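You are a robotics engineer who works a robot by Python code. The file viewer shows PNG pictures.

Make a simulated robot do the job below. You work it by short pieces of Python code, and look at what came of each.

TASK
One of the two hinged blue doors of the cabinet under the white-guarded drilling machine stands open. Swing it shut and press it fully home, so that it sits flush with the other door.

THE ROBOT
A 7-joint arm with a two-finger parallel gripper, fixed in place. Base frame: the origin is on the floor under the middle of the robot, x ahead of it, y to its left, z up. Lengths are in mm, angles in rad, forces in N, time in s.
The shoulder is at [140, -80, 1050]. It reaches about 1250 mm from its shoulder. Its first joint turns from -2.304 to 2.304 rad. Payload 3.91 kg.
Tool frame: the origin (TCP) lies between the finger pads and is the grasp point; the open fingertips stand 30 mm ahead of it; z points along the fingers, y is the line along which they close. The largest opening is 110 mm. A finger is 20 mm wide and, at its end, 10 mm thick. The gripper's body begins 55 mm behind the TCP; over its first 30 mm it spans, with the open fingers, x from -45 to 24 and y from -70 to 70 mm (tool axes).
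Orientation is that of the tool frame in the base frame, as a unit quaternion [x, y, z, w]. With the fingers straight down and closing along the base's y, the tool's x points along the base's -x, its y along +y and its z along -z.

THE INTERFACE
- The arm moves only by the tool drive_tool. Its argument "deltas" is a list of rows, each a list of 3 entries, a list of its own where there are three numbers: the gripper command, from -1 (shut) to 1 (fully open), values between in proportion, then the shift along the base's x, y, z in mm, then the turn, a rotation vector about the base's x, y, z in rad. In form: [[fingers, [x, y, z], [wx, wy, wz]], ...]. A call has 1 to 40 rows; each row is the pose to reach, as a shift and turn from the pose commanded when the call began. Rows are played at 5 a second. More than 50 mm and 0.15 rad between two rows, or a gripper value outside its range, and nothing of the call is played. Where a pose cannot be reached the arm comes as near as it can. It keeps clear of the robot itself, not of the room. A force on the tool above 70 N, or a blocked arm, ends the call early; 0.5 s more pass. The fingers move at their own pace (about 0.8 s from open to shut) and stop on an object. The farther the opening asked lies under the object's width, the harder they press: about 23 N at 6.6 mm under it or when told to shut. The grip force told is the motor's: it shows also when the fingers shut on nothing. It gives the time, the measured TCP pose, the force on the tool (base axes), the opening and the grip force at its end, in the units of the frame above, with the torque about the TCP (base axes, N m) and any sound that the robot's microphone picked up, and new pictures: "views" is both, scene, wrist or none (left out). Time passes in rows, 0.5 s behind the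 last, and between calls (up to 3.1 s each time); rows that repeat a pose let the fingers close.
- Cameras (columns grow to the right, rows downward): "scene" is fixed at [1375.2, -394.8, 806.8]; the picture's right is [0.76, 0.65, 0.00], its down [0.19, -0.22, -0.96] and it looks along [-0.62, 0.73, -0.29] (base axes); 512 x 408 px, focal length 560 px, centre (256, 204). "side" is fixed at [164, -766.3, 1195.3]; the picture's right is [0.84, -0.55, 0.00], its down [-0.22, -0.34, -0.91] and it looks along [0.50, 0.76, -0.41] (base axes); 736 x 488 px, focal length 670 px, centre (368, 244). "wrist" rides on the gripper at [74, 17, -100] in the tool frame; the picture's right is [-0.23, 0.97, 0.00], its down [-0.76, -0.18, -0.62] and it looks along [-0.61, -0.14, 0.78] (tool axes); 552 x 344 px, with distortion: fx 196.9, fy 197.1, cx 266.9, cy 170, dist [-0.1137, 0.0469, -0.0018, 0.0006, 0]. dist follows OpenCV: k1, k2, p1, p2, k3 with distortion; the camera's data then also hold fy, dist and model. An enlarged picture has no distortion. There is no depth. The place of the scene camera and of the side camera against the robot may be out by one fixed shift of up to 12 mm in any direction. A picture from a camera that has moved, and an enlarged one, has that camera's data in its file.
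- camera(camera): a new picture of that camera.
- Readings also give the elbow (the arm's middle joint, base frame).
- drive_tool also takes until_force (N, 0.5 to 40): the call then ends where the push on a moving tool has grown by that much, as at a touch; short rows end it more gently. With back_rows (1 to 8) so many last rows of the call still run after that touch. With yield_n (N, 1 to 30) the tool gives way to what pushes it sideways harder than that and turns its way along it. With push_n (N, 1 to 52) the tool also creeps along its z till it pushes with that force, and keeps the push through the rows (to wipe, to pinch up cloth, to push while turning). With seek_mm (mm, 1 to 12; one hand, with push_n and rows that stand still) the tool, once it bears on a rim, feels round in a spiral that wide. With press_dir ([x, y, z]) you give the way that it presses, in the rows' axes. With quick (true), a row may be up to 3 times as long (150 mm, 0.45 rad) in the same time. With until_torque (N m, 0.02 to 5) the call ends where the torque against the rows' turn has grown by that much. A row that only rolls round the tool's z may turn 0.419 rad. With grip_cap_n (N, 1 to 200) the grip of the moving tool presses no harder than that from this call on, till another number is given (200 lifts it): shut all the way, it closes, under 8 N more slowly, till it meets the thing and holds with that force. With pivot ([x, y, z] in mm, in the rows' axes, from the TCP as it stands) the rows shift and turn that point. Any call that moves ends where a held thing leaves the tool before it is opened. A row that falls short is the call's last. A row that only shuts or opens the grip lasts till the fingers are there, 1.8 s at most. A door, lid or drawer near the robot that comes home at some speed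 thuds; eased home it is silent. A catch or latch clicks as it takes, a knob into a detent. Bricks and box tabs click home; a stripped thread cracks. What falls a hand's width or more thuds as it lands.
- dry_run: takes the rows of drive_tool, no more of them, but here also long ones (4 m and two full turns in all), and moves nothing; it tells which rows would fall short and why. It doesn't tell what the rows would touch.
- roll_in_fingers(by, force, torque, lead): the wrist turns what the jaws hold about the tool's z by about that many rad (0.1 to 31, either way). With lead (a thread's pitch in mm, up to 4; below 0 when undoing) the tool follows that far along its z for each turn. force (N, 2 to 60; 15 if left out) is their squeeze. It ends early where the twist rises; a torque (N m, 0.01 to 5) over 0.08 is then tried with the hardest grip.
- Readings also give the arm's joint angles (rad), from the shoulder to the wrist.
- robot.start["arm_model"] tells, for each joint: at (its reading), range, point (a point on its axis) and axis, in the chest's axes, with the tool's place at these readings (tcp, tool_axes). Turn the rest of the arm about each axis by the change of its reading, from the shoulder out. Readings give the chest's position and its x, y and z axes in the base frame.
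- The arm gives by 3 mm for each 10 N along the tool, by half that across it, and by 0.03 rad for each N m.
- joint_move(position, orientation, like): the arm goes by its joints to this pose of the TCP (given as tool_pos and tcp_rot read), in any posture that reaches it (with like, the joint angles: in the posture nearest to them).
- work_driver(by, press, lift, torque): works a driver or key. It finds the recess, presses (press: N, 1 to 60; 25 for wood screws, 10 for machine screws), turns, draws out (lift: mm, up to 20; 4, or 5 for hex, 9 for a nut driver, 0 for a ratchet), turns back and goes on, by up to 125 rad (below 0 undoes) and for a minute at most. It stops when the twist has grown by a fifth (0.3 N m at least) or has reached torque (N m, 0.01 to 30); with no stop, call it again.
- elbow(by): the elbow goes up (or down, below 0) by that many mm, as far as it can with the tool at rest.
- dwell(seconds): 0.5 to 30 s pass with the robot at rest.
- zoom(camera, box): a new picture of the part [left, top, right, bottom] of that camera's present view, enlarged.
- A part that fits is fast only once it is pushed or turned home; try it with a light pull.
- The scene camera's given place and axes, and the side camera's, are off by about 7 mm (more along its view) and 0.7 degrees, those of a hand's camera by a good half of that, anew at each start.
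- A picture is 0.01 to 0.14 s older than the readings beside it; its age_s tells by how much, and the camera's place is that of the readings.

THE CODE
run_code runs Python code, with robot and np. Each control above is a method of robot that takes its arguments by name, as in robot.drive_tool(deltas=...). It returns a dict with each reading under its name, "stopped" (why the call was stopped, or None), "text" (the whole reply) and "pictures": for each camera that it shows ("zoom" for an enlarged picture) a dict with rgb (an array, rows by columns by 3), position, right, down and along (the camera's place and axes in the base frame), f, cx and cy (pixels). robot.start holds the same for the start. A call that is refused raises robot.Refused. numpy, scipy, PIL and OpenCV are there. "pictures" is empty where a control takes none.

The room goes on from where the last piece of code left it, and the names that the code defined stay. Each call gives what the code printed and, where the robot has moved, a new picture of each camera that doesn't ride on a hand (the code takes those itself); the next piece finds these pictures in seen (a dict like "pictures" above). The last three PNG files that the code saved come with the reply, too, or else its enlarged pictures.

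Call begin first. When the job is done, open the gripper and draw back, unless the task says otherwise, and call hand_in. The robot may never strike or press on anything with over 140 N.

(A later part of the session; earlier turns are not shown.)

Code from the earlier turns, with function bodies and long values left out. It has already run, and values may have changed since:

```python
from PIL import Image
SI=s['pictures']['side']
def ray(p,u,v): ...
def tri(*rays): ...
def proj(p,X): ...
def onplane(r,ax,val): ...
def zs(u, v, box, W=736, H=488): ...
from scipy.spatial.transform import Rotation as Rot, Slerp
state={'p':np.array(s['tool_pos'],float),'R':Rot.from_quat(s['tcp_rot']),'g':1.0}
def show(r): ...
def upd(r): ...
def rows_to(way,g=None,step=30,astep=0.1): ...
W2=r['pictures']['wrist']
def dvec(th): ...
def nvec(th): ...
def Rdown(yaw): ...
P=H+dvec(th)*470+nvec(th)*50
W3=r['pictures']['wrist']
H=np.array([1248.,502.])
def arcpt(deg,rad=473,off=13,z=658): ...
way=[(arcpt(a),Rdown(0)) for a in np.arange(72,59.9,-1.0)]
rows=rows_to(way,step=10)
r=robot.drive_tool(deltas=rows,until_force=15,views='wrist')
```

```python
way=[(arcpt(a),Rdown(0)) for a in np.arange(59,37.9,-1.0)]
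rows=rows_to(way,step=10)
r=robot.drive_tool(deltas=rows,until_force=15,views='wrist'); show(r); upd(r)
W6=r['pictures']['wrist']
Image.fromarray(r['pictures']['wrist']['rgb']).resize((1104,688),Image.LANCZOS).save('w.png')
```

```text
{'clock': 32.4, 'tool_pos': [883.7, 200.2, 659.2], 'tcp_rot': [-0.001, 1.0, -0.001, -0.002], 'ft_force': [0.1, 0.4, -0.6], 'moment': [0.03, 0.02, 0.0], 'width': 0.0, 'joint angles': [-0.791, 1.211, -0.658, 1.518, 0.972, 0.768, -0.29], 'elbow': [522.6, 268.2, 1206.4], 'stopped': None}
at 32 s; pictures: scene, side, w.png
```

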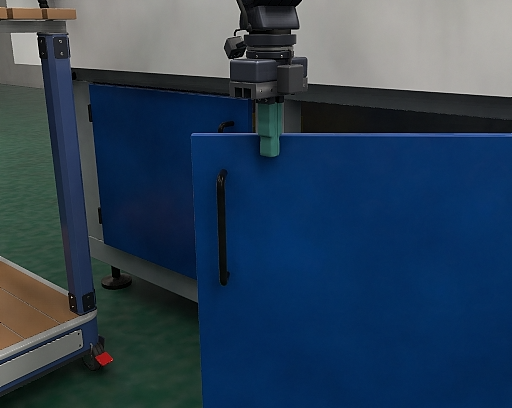

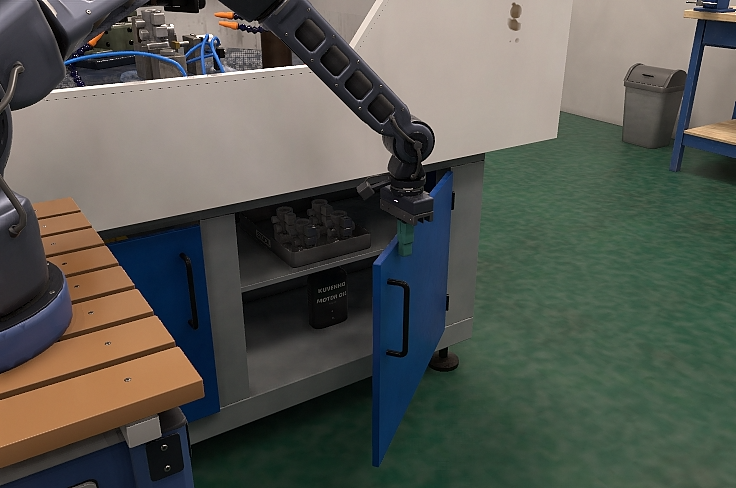

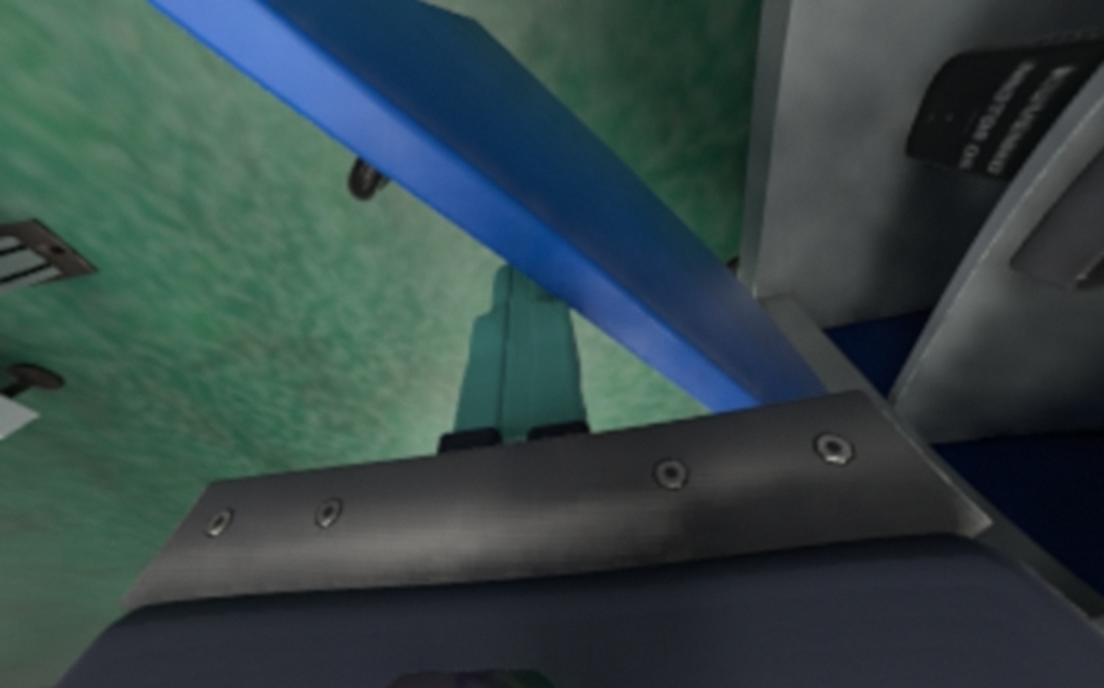

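```python
for u,v in ((46,91),(343,63),(383,0),(557,137),(100,231)): print(onplane(ray(SI,u,v),1,440))
way=[(arcpt(a),Rdown(0)) for a in np.arange(37,27.9,-1.0)]
rows=rows_to(way,step=10)
r=robot.drive_tool(deltas=rows,until_force=15,views='none'); show(r); upd(r)
def Rtilt(deg): return Rot.from_rotvec([np.radians(deg),0,0])*Rdown(0)
print(Rtilt(60).as_matrix().round(2).tolist())
rows=rows_to([([835,190,658],Rdown(0))],step=20)
r=robot.drive_tool(deltas=rows,views='wrist'); show(r); upd(r)
W7=r['pictures']['wrist']
Image.fromarray(r['pictures']['wrist']['rgb']).resize((1104,688),Image.LANCZOS).save('w.png')
rows=rows_to([([830,190,600],Rtilt(60)),([830,230,560],None),([790,330,560],None),([770,480,560],None)],step=30)
print(robot.dry_run(deltas=rows)['text'])
```

```text
[326.5 440.  977.4]
[891.8 440.  973.2]
[ 989.9  440.  1091.2]
[1565.   440.   719.1]
[370.7 440.  719.6]
{'clock': 36.2, 'tool_pos': [834.8, 269.6, 657.0], 'tcp_rot': [0.0, 1.0, -0.001, 0.004], 'ft_force': [0.5, -0.4, 0.4], 'moment': [0.04, 0.0, 0.0], 'width': 0.0, 'joint angles': [-0.899, 1.192, -0.642, 1.571, 0.984, 0.724, -0.213], 'elbow': [481.2, 308.3, 1216.7], 'stopped': None}
[[-1.0, 0.0, 0.0], [0.0, 0.5, 0.87], [0.0, 0.87, -0.5]]
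{'clock': 37.4, 'tool_pos': [835.2, 190.1, 658.5], 'tcp_rot': [-0.001, 1.0, -0.001, -0.002], 'ft_force': [-0.5, -0.2, 0.5], 'moment': [-0.02, -0.04, 0.0], 'width': 0.0, 'joint angles': [-0.812, 1.155, -0.623, 1.658, 1.005, 0.688, -0.36], 'elbow': [509.2, 269.8, 1234.4], 'stopped': None}
every row is in reach
at 37 s; pictures: scene, side, w.png
```

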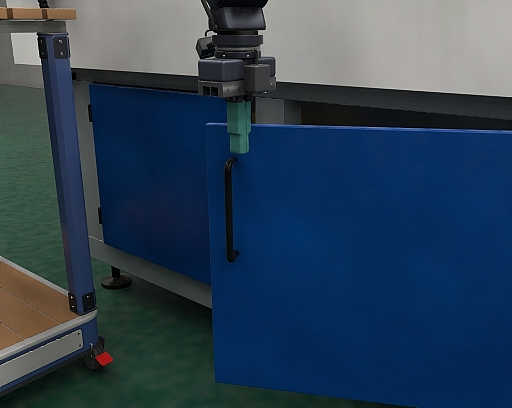

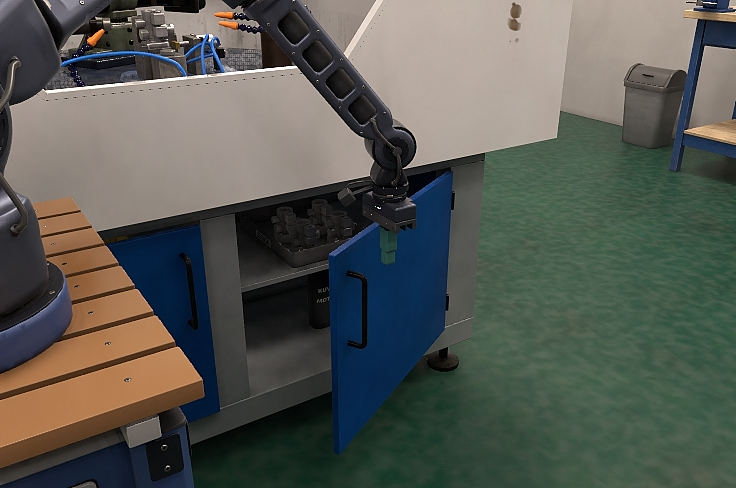

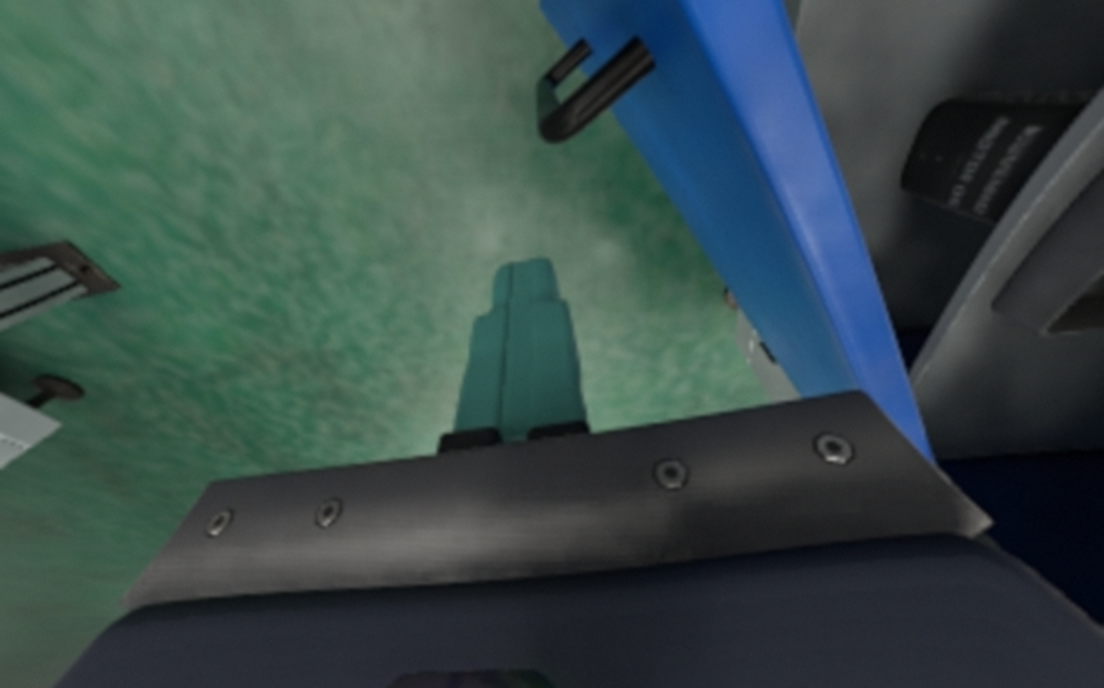

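```python
def Rpush(th,tilt=60): return Rot.from_rotvec([0,0,np.radians(th)])*Rtilt(tilt)
way=[([870,195,650],Rdown(0)),(arcpt(27,460,95,575),Rpush(20))]
rows=rows_to(way,step=20,astep=0.07)
full=way+[(arcpt(a,470,31,575),Rpush(min(a,20))) for a in (27,20,10,0,-2)]
print(len(rows),robot.dry_run(deltas=rows_to(full,step=50,astep=0.15))['text'])
print(arcpt(27,460,95,575))
r=robot.drive_tool(deltas=rows,views='wrist'); show(r); upd(r)
W8=r['pictures']['wrist']
Image.fromarray(r['pictures']['wrist']['rgb']).resize((1104,688),Image.LANCZOS).save('w.png')
```

```text
18 every row is in reach
[np.float64(881.2660963486077), np.float64(208.51875032191356), 575]
{'clock': 41.5, 'tool_pos': [881.8, 209.3, 575.4], 'tcp_rot': [-0.147, 0.853, 0.492, -0.088], 'ft_force': [0.0, -0.1, 0.2], 'moment': [-0.02, -0.02, 0.01], 'width': 0.0, 'joint angles': [-0.204, 1.4, -0.084, 1.26, 1.227, 1.25, -1.075], 'elbow': [668.3, 26.3, 1097.8], 'stopped': None}
at 42 s; pictures: scene, side, w.png
```

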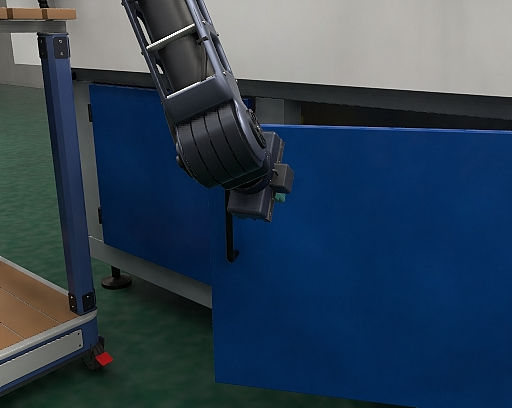

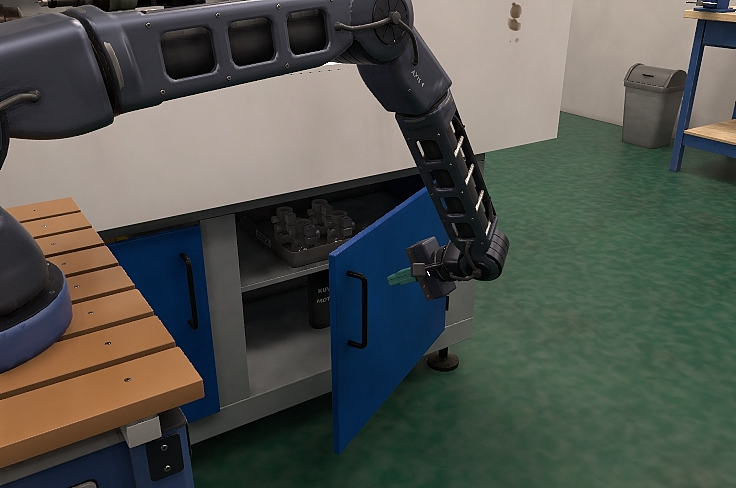

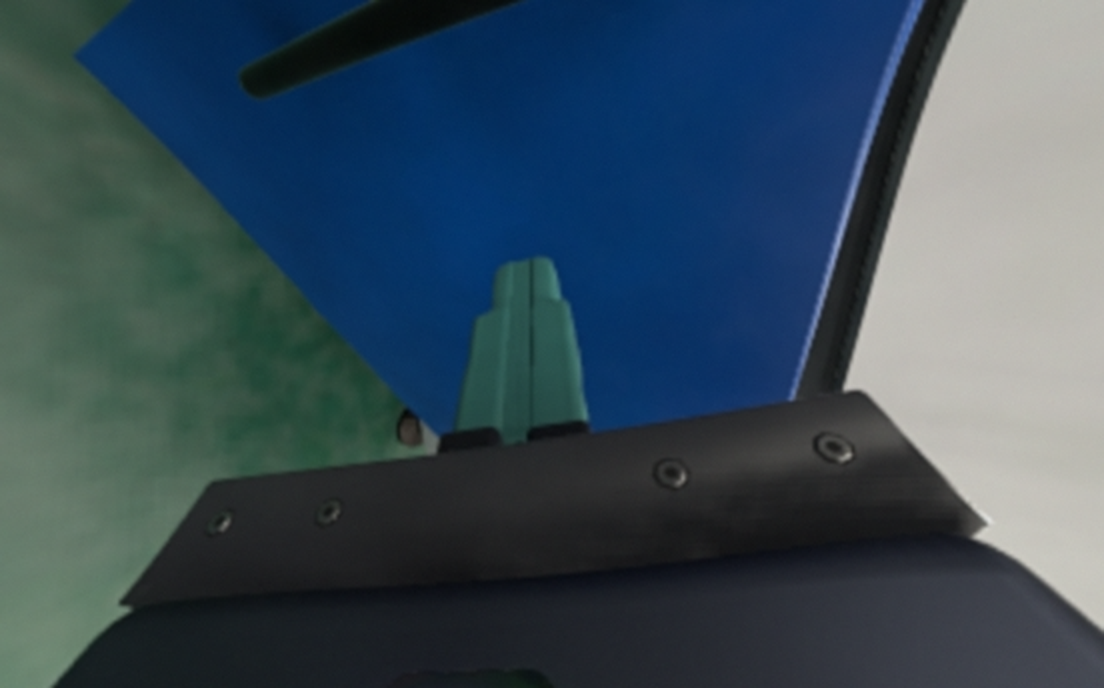

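```python
way=[(arcpt(27,465,45,575),Rpush(20))]+[(arcpt(a,465,31,575),Rpush(min(a,20))) for a in np.arange(27,5.9,-1.0)]
rows=rows_to(way,step=10); print(len(rows))
r=robot.drive_tool(deltas=rows,until_force=12,views='wrist'); print(r['text']); upd(r)
W9=r['pictures']['wrist']
Image.fromarray(r['pictures']['wrist']['rgb']).resize((1104,688),Image.LANCZOS).save('w.png')
```

```text
28
clock: 51.4
tool_pos: [788.8, 420.3, 574.5]
tcp_rot: [-0.047, 0.864, 0.501, -0.028]
ft_force: [-0.3, -0.7, -0.3]
moment: [-0.02, 0.01, 0.03]
width: 0.0
gripper_force: 17.2
joint angles: [-0.367, 1.34, 0.119, 1.471, 1.618, 0.881, -1.194]
elbow: [637.4, 114.4, 1128.7]
joints allow a turn about the tool's z of: [4.189, -1.745]
chest position: [140.8, -0.2, 1049.9]
chest axes: [[1.0, -0.0004, -0.0001], [0.0004, 1.0, 0.0], [0.0001, 0.0, 1.0]]
at 51 s; pictures: scene, side, w.png
```

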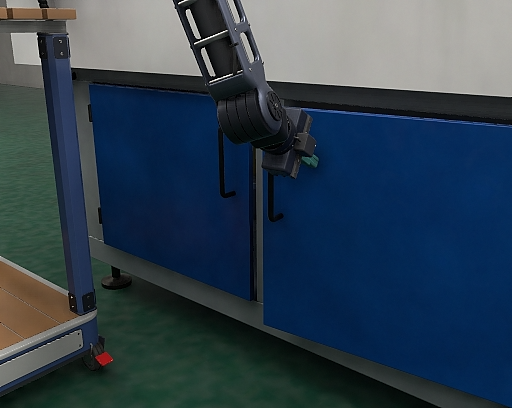

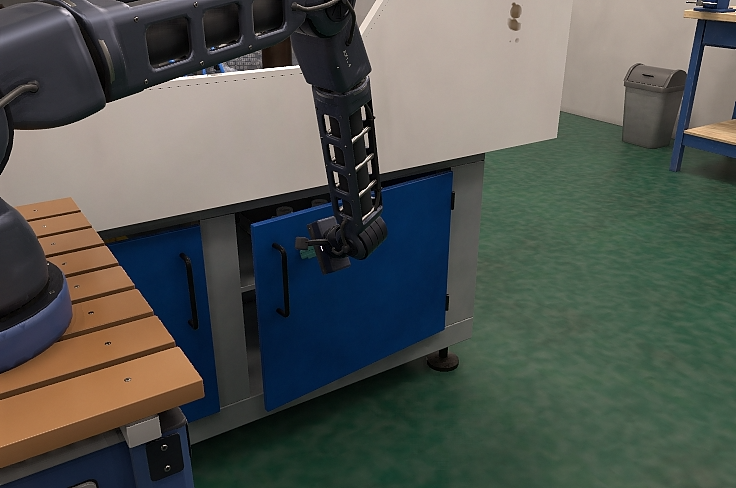

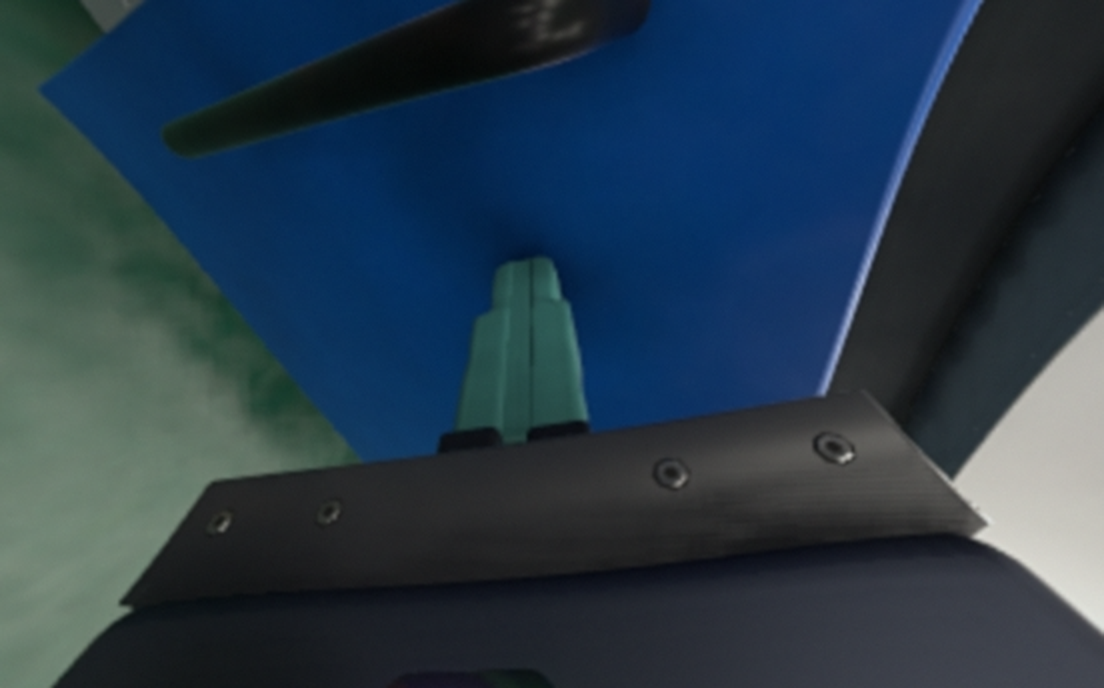

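```python
way=[([785,450,575],Rpush(2)),([784,482,575],Rpush(0))]
rows=rows_to(way,step=2); print(len(rows))
r=robot.drive_tool(deltas=rows,until_force=8,views='wrist'); print(r['text']); upd(r)
Image.fromarray(r['pictures']['wrist']['rgb']).resize((1104,688),Image.LANCZOS).save('w.png')
```

```text
32
clock: 57.8
tool_pos: [784.7, 470.9, 573.2]
tcp_rot: [-0.003, 0.866, 0.499, -0.001]
ft_force: [0.0, 0.1, 1.1]
moment: [0.02, -0.04, 0.0]
width: 0.0
gripper_force: 17.7
joint angles: [-0.405, 1.346, 0.168, 1.463, 1.77, 0.784, -1.232]
elbow: [631.1, 138.4, 1128.3]
joints allow a turn about the tool's z of: [4.189, -2.443]
chest position: [140.8, -0.2, 1049.9]
chest axes: [[1.0, -0.0004, -0.0001], [0.0004, 1.0, 0.0], [0.0001, 0.0, 1.0]]
heard: click
stopped in row 29: the force on the tool changed by as much as was asked; the commanded pose now lies on the row's line, as far along as the tool got
at 58 s; pictures: scene, side, w.png
```

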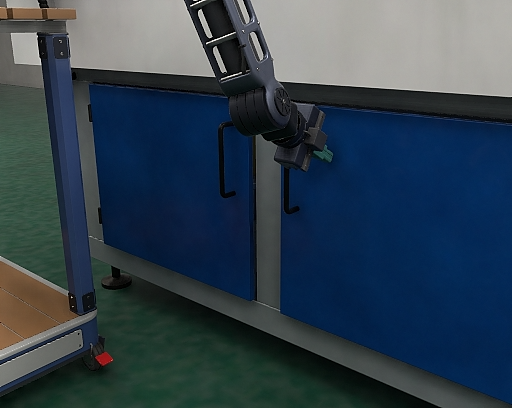

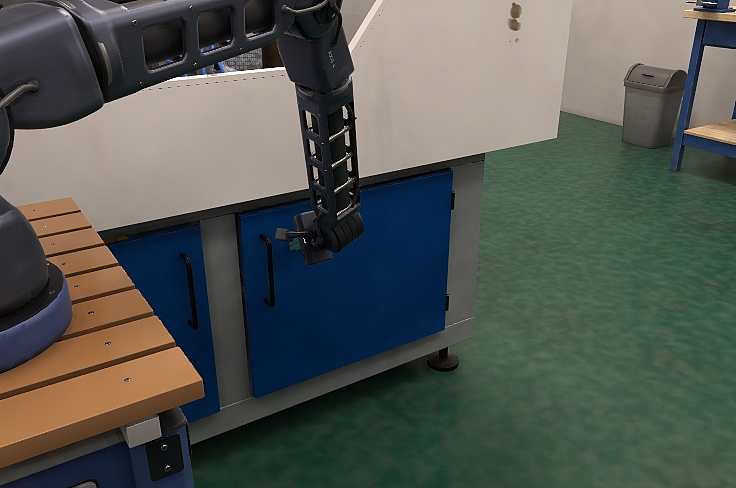

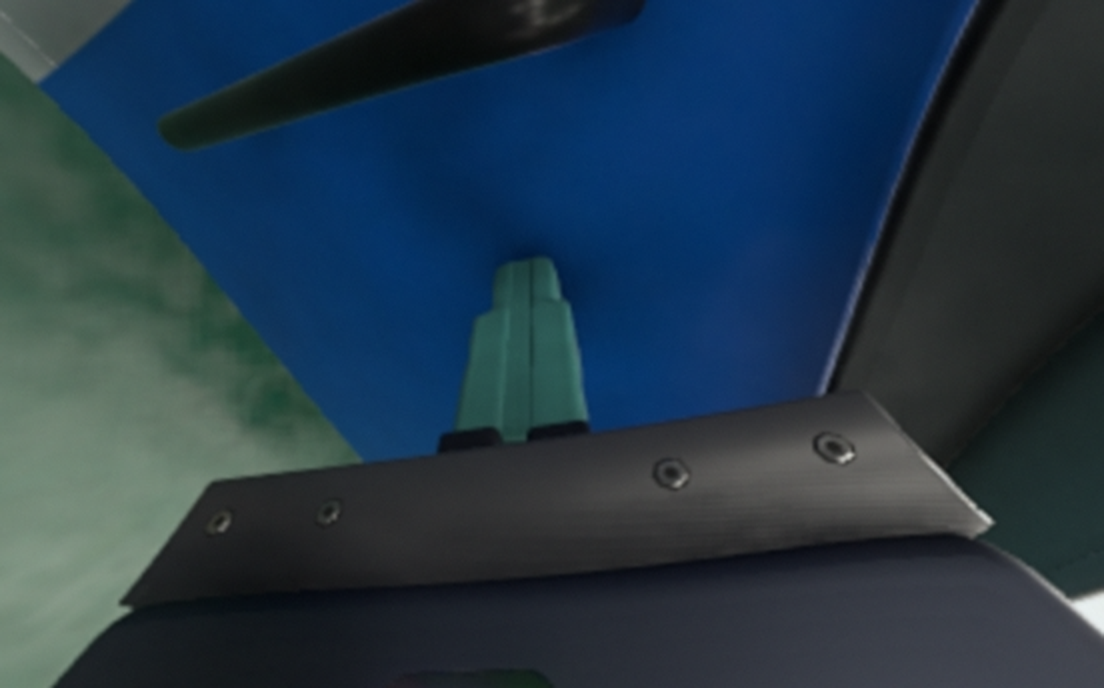

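```python
rows=[[-1,[0,float(i),0],[0,0,0]] for i in range(1,15)]
r=robot.drive_tool(deltas=rows,until_force=22,views='none'); print(r['text']); upd(r)
r=robot.dwell(seconds=0.6); show(r)
```

```text
clock: 60.6
tool_pos: [784.7, 470.9, 573.3]
tcp_rot: [-0.002, 0.868, 0.497, 0.0]
ft_force: [-1.5, -1.4, 0.7]
moment: [0.02, -0.01, -0.04]
width: 0.0
gripper_force: 17.1
joint angles: [-0.405, 1.344, 0.169, 1.464, 1.772, 0.777, -1.236]
elbow: [627.5, 136.1, 1128.9]
joints allow a turn about the tool's z of: [4.189, -2.443]
chest position: [140.8, -0.3, 1049.9]
chest axes: [[1.0, -0.0004, -0.0001], [0.0004, 1.0, 0.0], [0.0001, 0.0, 1.0]]
stopped in row 12: the force on the tool changed by as much as was asked; the commanded pose now lies on the row's line, as far along as the tool got
{'clock': 61.2, 'tool_pos': [786.2, 470.8, 575.6], 'tcp_rot': [-0.002, 0.868, 0.497, 0.0], 'ft_force': [-0.3, 0.2, -0.6], 'moment': [0.01, 0.02, -0.02], 'width': 0.0, 'joint angles': [-0.405, 1.342, 0.169, 1.466, 1.772, 0.777, -1.236], 'elbow': [627.5, 136.1, 1128.9], 'stopped': None}
at 61 s; pictures: scene, side
```

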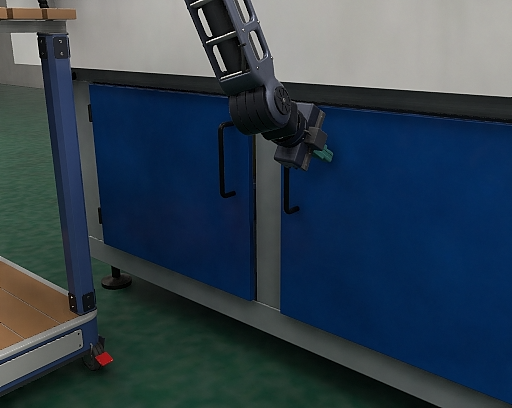

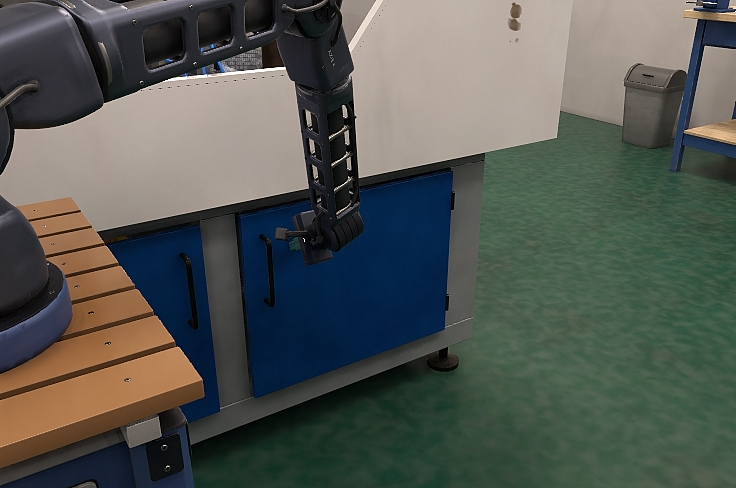

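```python
upd(r)
rows=rows_to([([786,400,575],Rpush(0)),([760,250,640],Rpush(0)),([680,150,850],Rtilt(45))],step=20)
print(robot.dry_run(deltas=rows)['text'])
r=robot.drive_tool(deltas=rows,views='both'); print(r['text']); upd(r)
z1=robot.zoom(camera='scene',box=[190,70,340,190])['pictures']['zoom']
z2=robot.zoom(camera='scene',box=[190,250,340,370])['pictures']['zoom']
z3=robot.zoom(camera='side',box=[140,190,480,440])['pictures']['zoom']
```

```text
every row is in reach
clock: 66.9
tool_pos: [678.6, 149.9, 849.2]
tcp_rot: [0.001, 0.922, 0.387, 0.001]
ft_force: [-0.9, -0.5, 0.0]
moment: [-0.05, 0.0, -0.01]
width: 0.0
gripper_force: 17.3
joint angles: [-0.208, 0.639, -0.061, 2.211, 1.452, 0.824, -1.164]
elbow: [490.4, -9.1, 1455.3]
joints allow a turn about the tool's z of: [4.189, -4.189]
chest position: [140.8, -0.3, 1049.9]
chest axes: [[1.0, -0.0004, -0.0001], [0.0004, 1.0, 0.0], [0.0001, 0.0, 1.0]]
at 67 s; pictures: scene, side, 040_zoom.png, 041_zoom.png, 042_zoom.png
```

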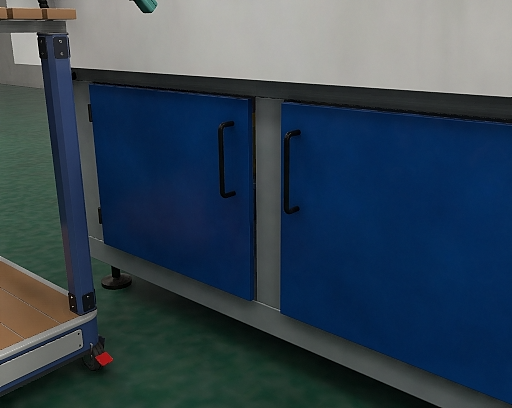

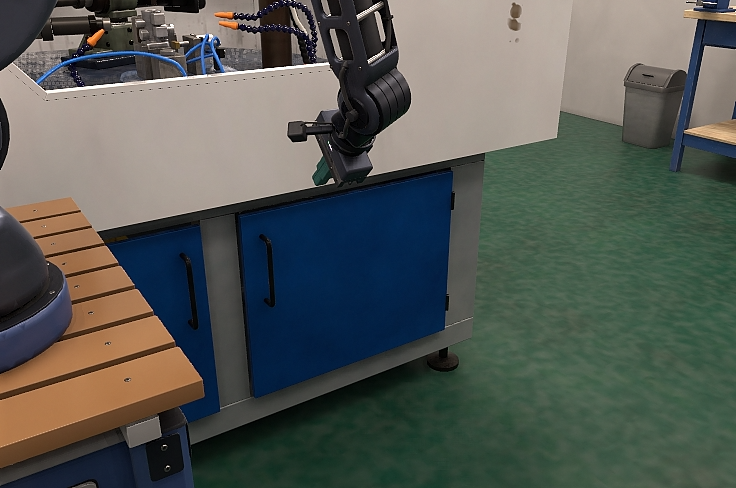

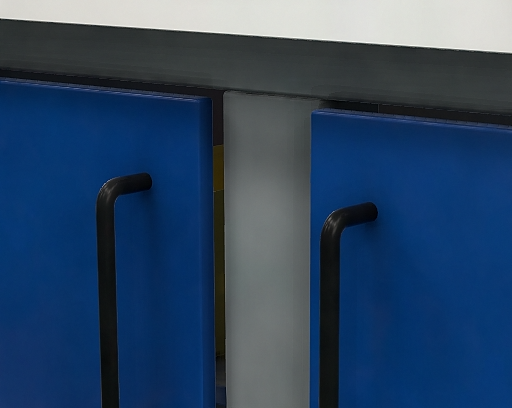

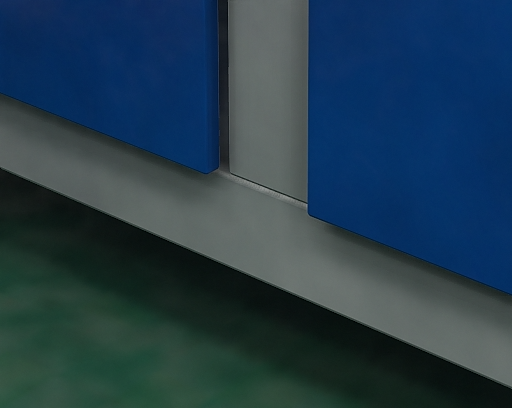

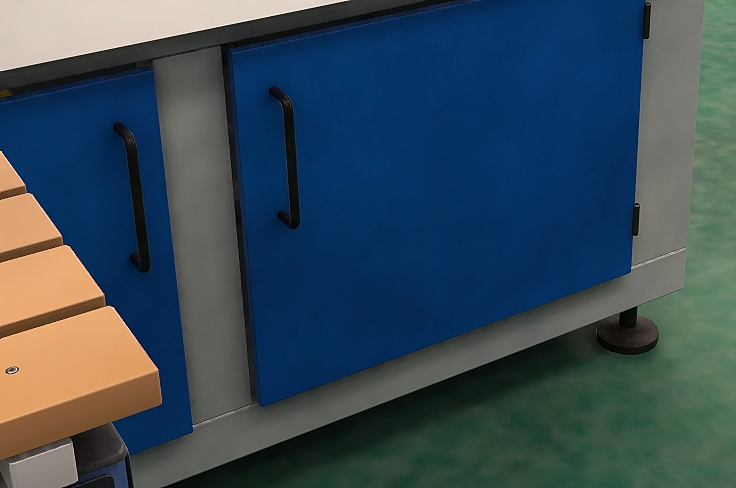

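```python
def lower_edge(p,cols,guess,win=10):
    im=p['rgb'].astype(float); b=im[...,2]-im[...,0]; out=[]
    for u in cols:
        v0=int(guess(u)); col=b[v0-win:v0+win+1,u-1:u+2].mean(1)
        hi=col[:3].mean(); lo=col[-3:].mean(); t=(hi+lo)/2
        i=np.where((col[:-1]>=t)&(col[1:]<t))[0]
        if len(i): i=i[-1]; out.append((u,v0-win+i+(col[i]-t)/(col[i]-col[i+1])))
    return np.array(out)
def rep(p,L,Rr,name):
    for nm,E in (('left',L),('right',Rr)):
        X=np.array([onplane(ray(p,u,v),2,Z) for u,v in E]); c=np.polyfit(X[:,0],X[:,1],1)
        print(name,nm,'x %.0f..%.0f'%(X[:,0].min(),X[:,0].max()),'slope deg %.2f'%np.degrees(np.arctan(c[0])),'y at x=620: %.1f'%np.polyval(c,620),'rms %.2f'%np.std(X[:,1]-np.polyval(c,X[:,0])))
Z=195
L=lower_edge(z2,range(4,200,4),lambda u:93+0.3865*u); Rr=lower_edge(z2,range(318,508,4),lambda u:216+0.393*(u-311)); rep(z2,L,Rr,'scene zoom')
sc=robot.camera(camera='scene')['pictures']['scene']
L=lower_edge(sc,range(110,246,2),lambda u:243+(u-104)*0.389,5); Rr=lower_edge(sc,range(285,505,2),lambda u:313.5+(u-281)*0.392,5); rep(sc,L,Rr,'scene')
Z=183
L=lower_edge(z3,range(138,188,2),lambda u:452-(u-134)*0.35,7); Rr=lower_edge(z3,range(268,625,4),lambda u:406-(u-262)*0.362,7); rep(z3,L,Rr,'side zoom')
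print('L handle',tri(ray(z1,146,181),ray(z3,119,127)),'R handle',tri(ray(z1,371,211),ray(z3,273,92)))
```

```text
scene zoom left x 373..569 slope deg -0.01 y at x=620: 516.3 rms 0.06
scene zoom right x 678..826 slope deg -0.03 y at x=620: 516.3 rms 0.05
scene left x 17..557 slope deg -0.06 y at x=620: 517.3 rms 0.22
scene right x 682..1161 slope deg -0.07 y at x=620: 517.4 rms 0.11
side zoom left x 509..569 slope deg -0.00 y at x=620: 507.7 rms 0.06
side zoom right x 677..1247 slope deg -0.22 y at x=620: 507.3 rms 0.07
L handle (array([534.4, 506.1, 610.7]), [6.3, 6.3]) R handle (array([713.9, 506.5, 609.8]), [7.5, 7.5])
at 67 s; pictures: none, as the robot has not moved
```

```python
r=robot.drive_tool(deltas=[[1,[0,0,0],[0,0,0]]]*3,views='none'); show(r)
r=robot.dwell(seconds=3); print(r['text'])
z2=robot.zoom(camera='scene',box=[190,250,340,370])['pictures']['zoom']; Z=195
L=lower_edge(z2,range(4,200,4),lambda u:93+0.3865*u); Rr=lower_edge(z2,range(318,508,4),lambda u:216+0.393*(u-311)); rep(z2,L,Rr,'scene zoom')
```

```text
{'clock': 68.4, 'tool_pos': [678.7, 149.7, 849.3], 'tcp_rot': [0.001, 0.923, 0.385, 0.0], 'ft_force': [-0.1, -1.1, 0.3], 'moment': [-0.02, 0.0, 0.01], 'width': 109.8, 'joint angles': [-0.208, 0.639, -0.061, 2.211, 1.45, 0.824, -1.161], 'elbow': [490.4, -9.1, 1455.3], 'stopped': None}
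clock: 71.4
tool_pos: [678.7, 149.7, 849.3]
tcp_rot: [0.001, 0.923, 0.385, 0.0]
ft_force: [0.0, 0.4, -0.1]
mean force: [-0.04, -0.13, -0.07]
moment: [-0.02, -0.02, 0.02]
width: 109.8
gripper_force: 0.0
joint angles: [-0.208, 0.639, -0.061, 2.211, 1.45, 0.824, -1.161]
elbow: [490.4, -9.1, 1455.3]
chest position: [140.8, -0.3, 1049.9]
chest axes: [[1.0, -0.0004, -0.0001], [0.0004, 1.0, 0.0], [0.0001, 0.0, 1.0]]
scene zoom left x 373..569 slope deg -0.01 y at x=620: 516.3 rms 0.05
scene zoom right x 678..825 slope deg -0.03 y at x=620: 516.3 rms 0.06
at 71 s; pictures: scene, side, 047_zoom.png
```

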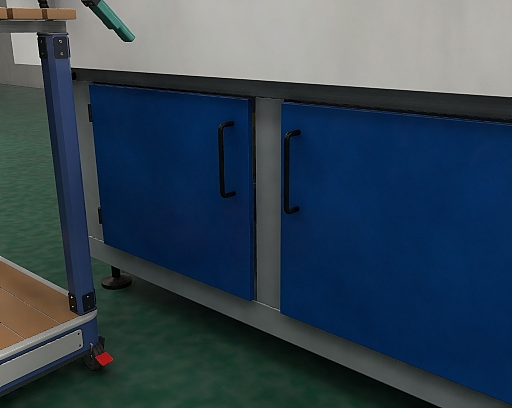

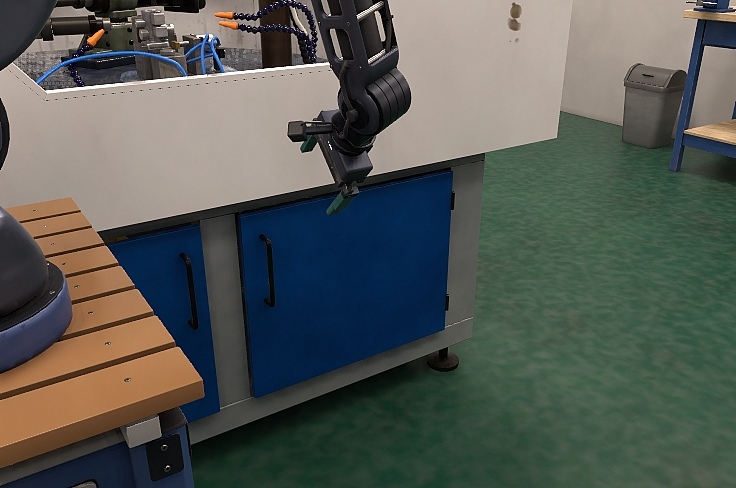

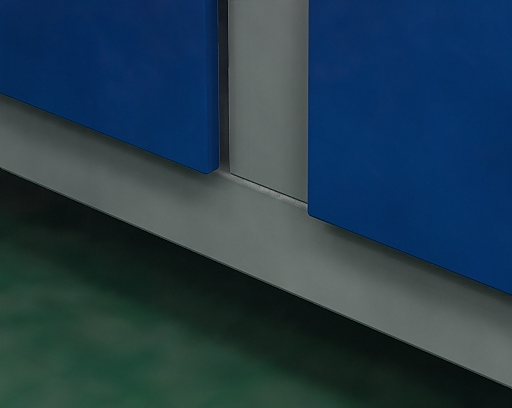

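Request:
hand_in()

```text
Handed in.
```

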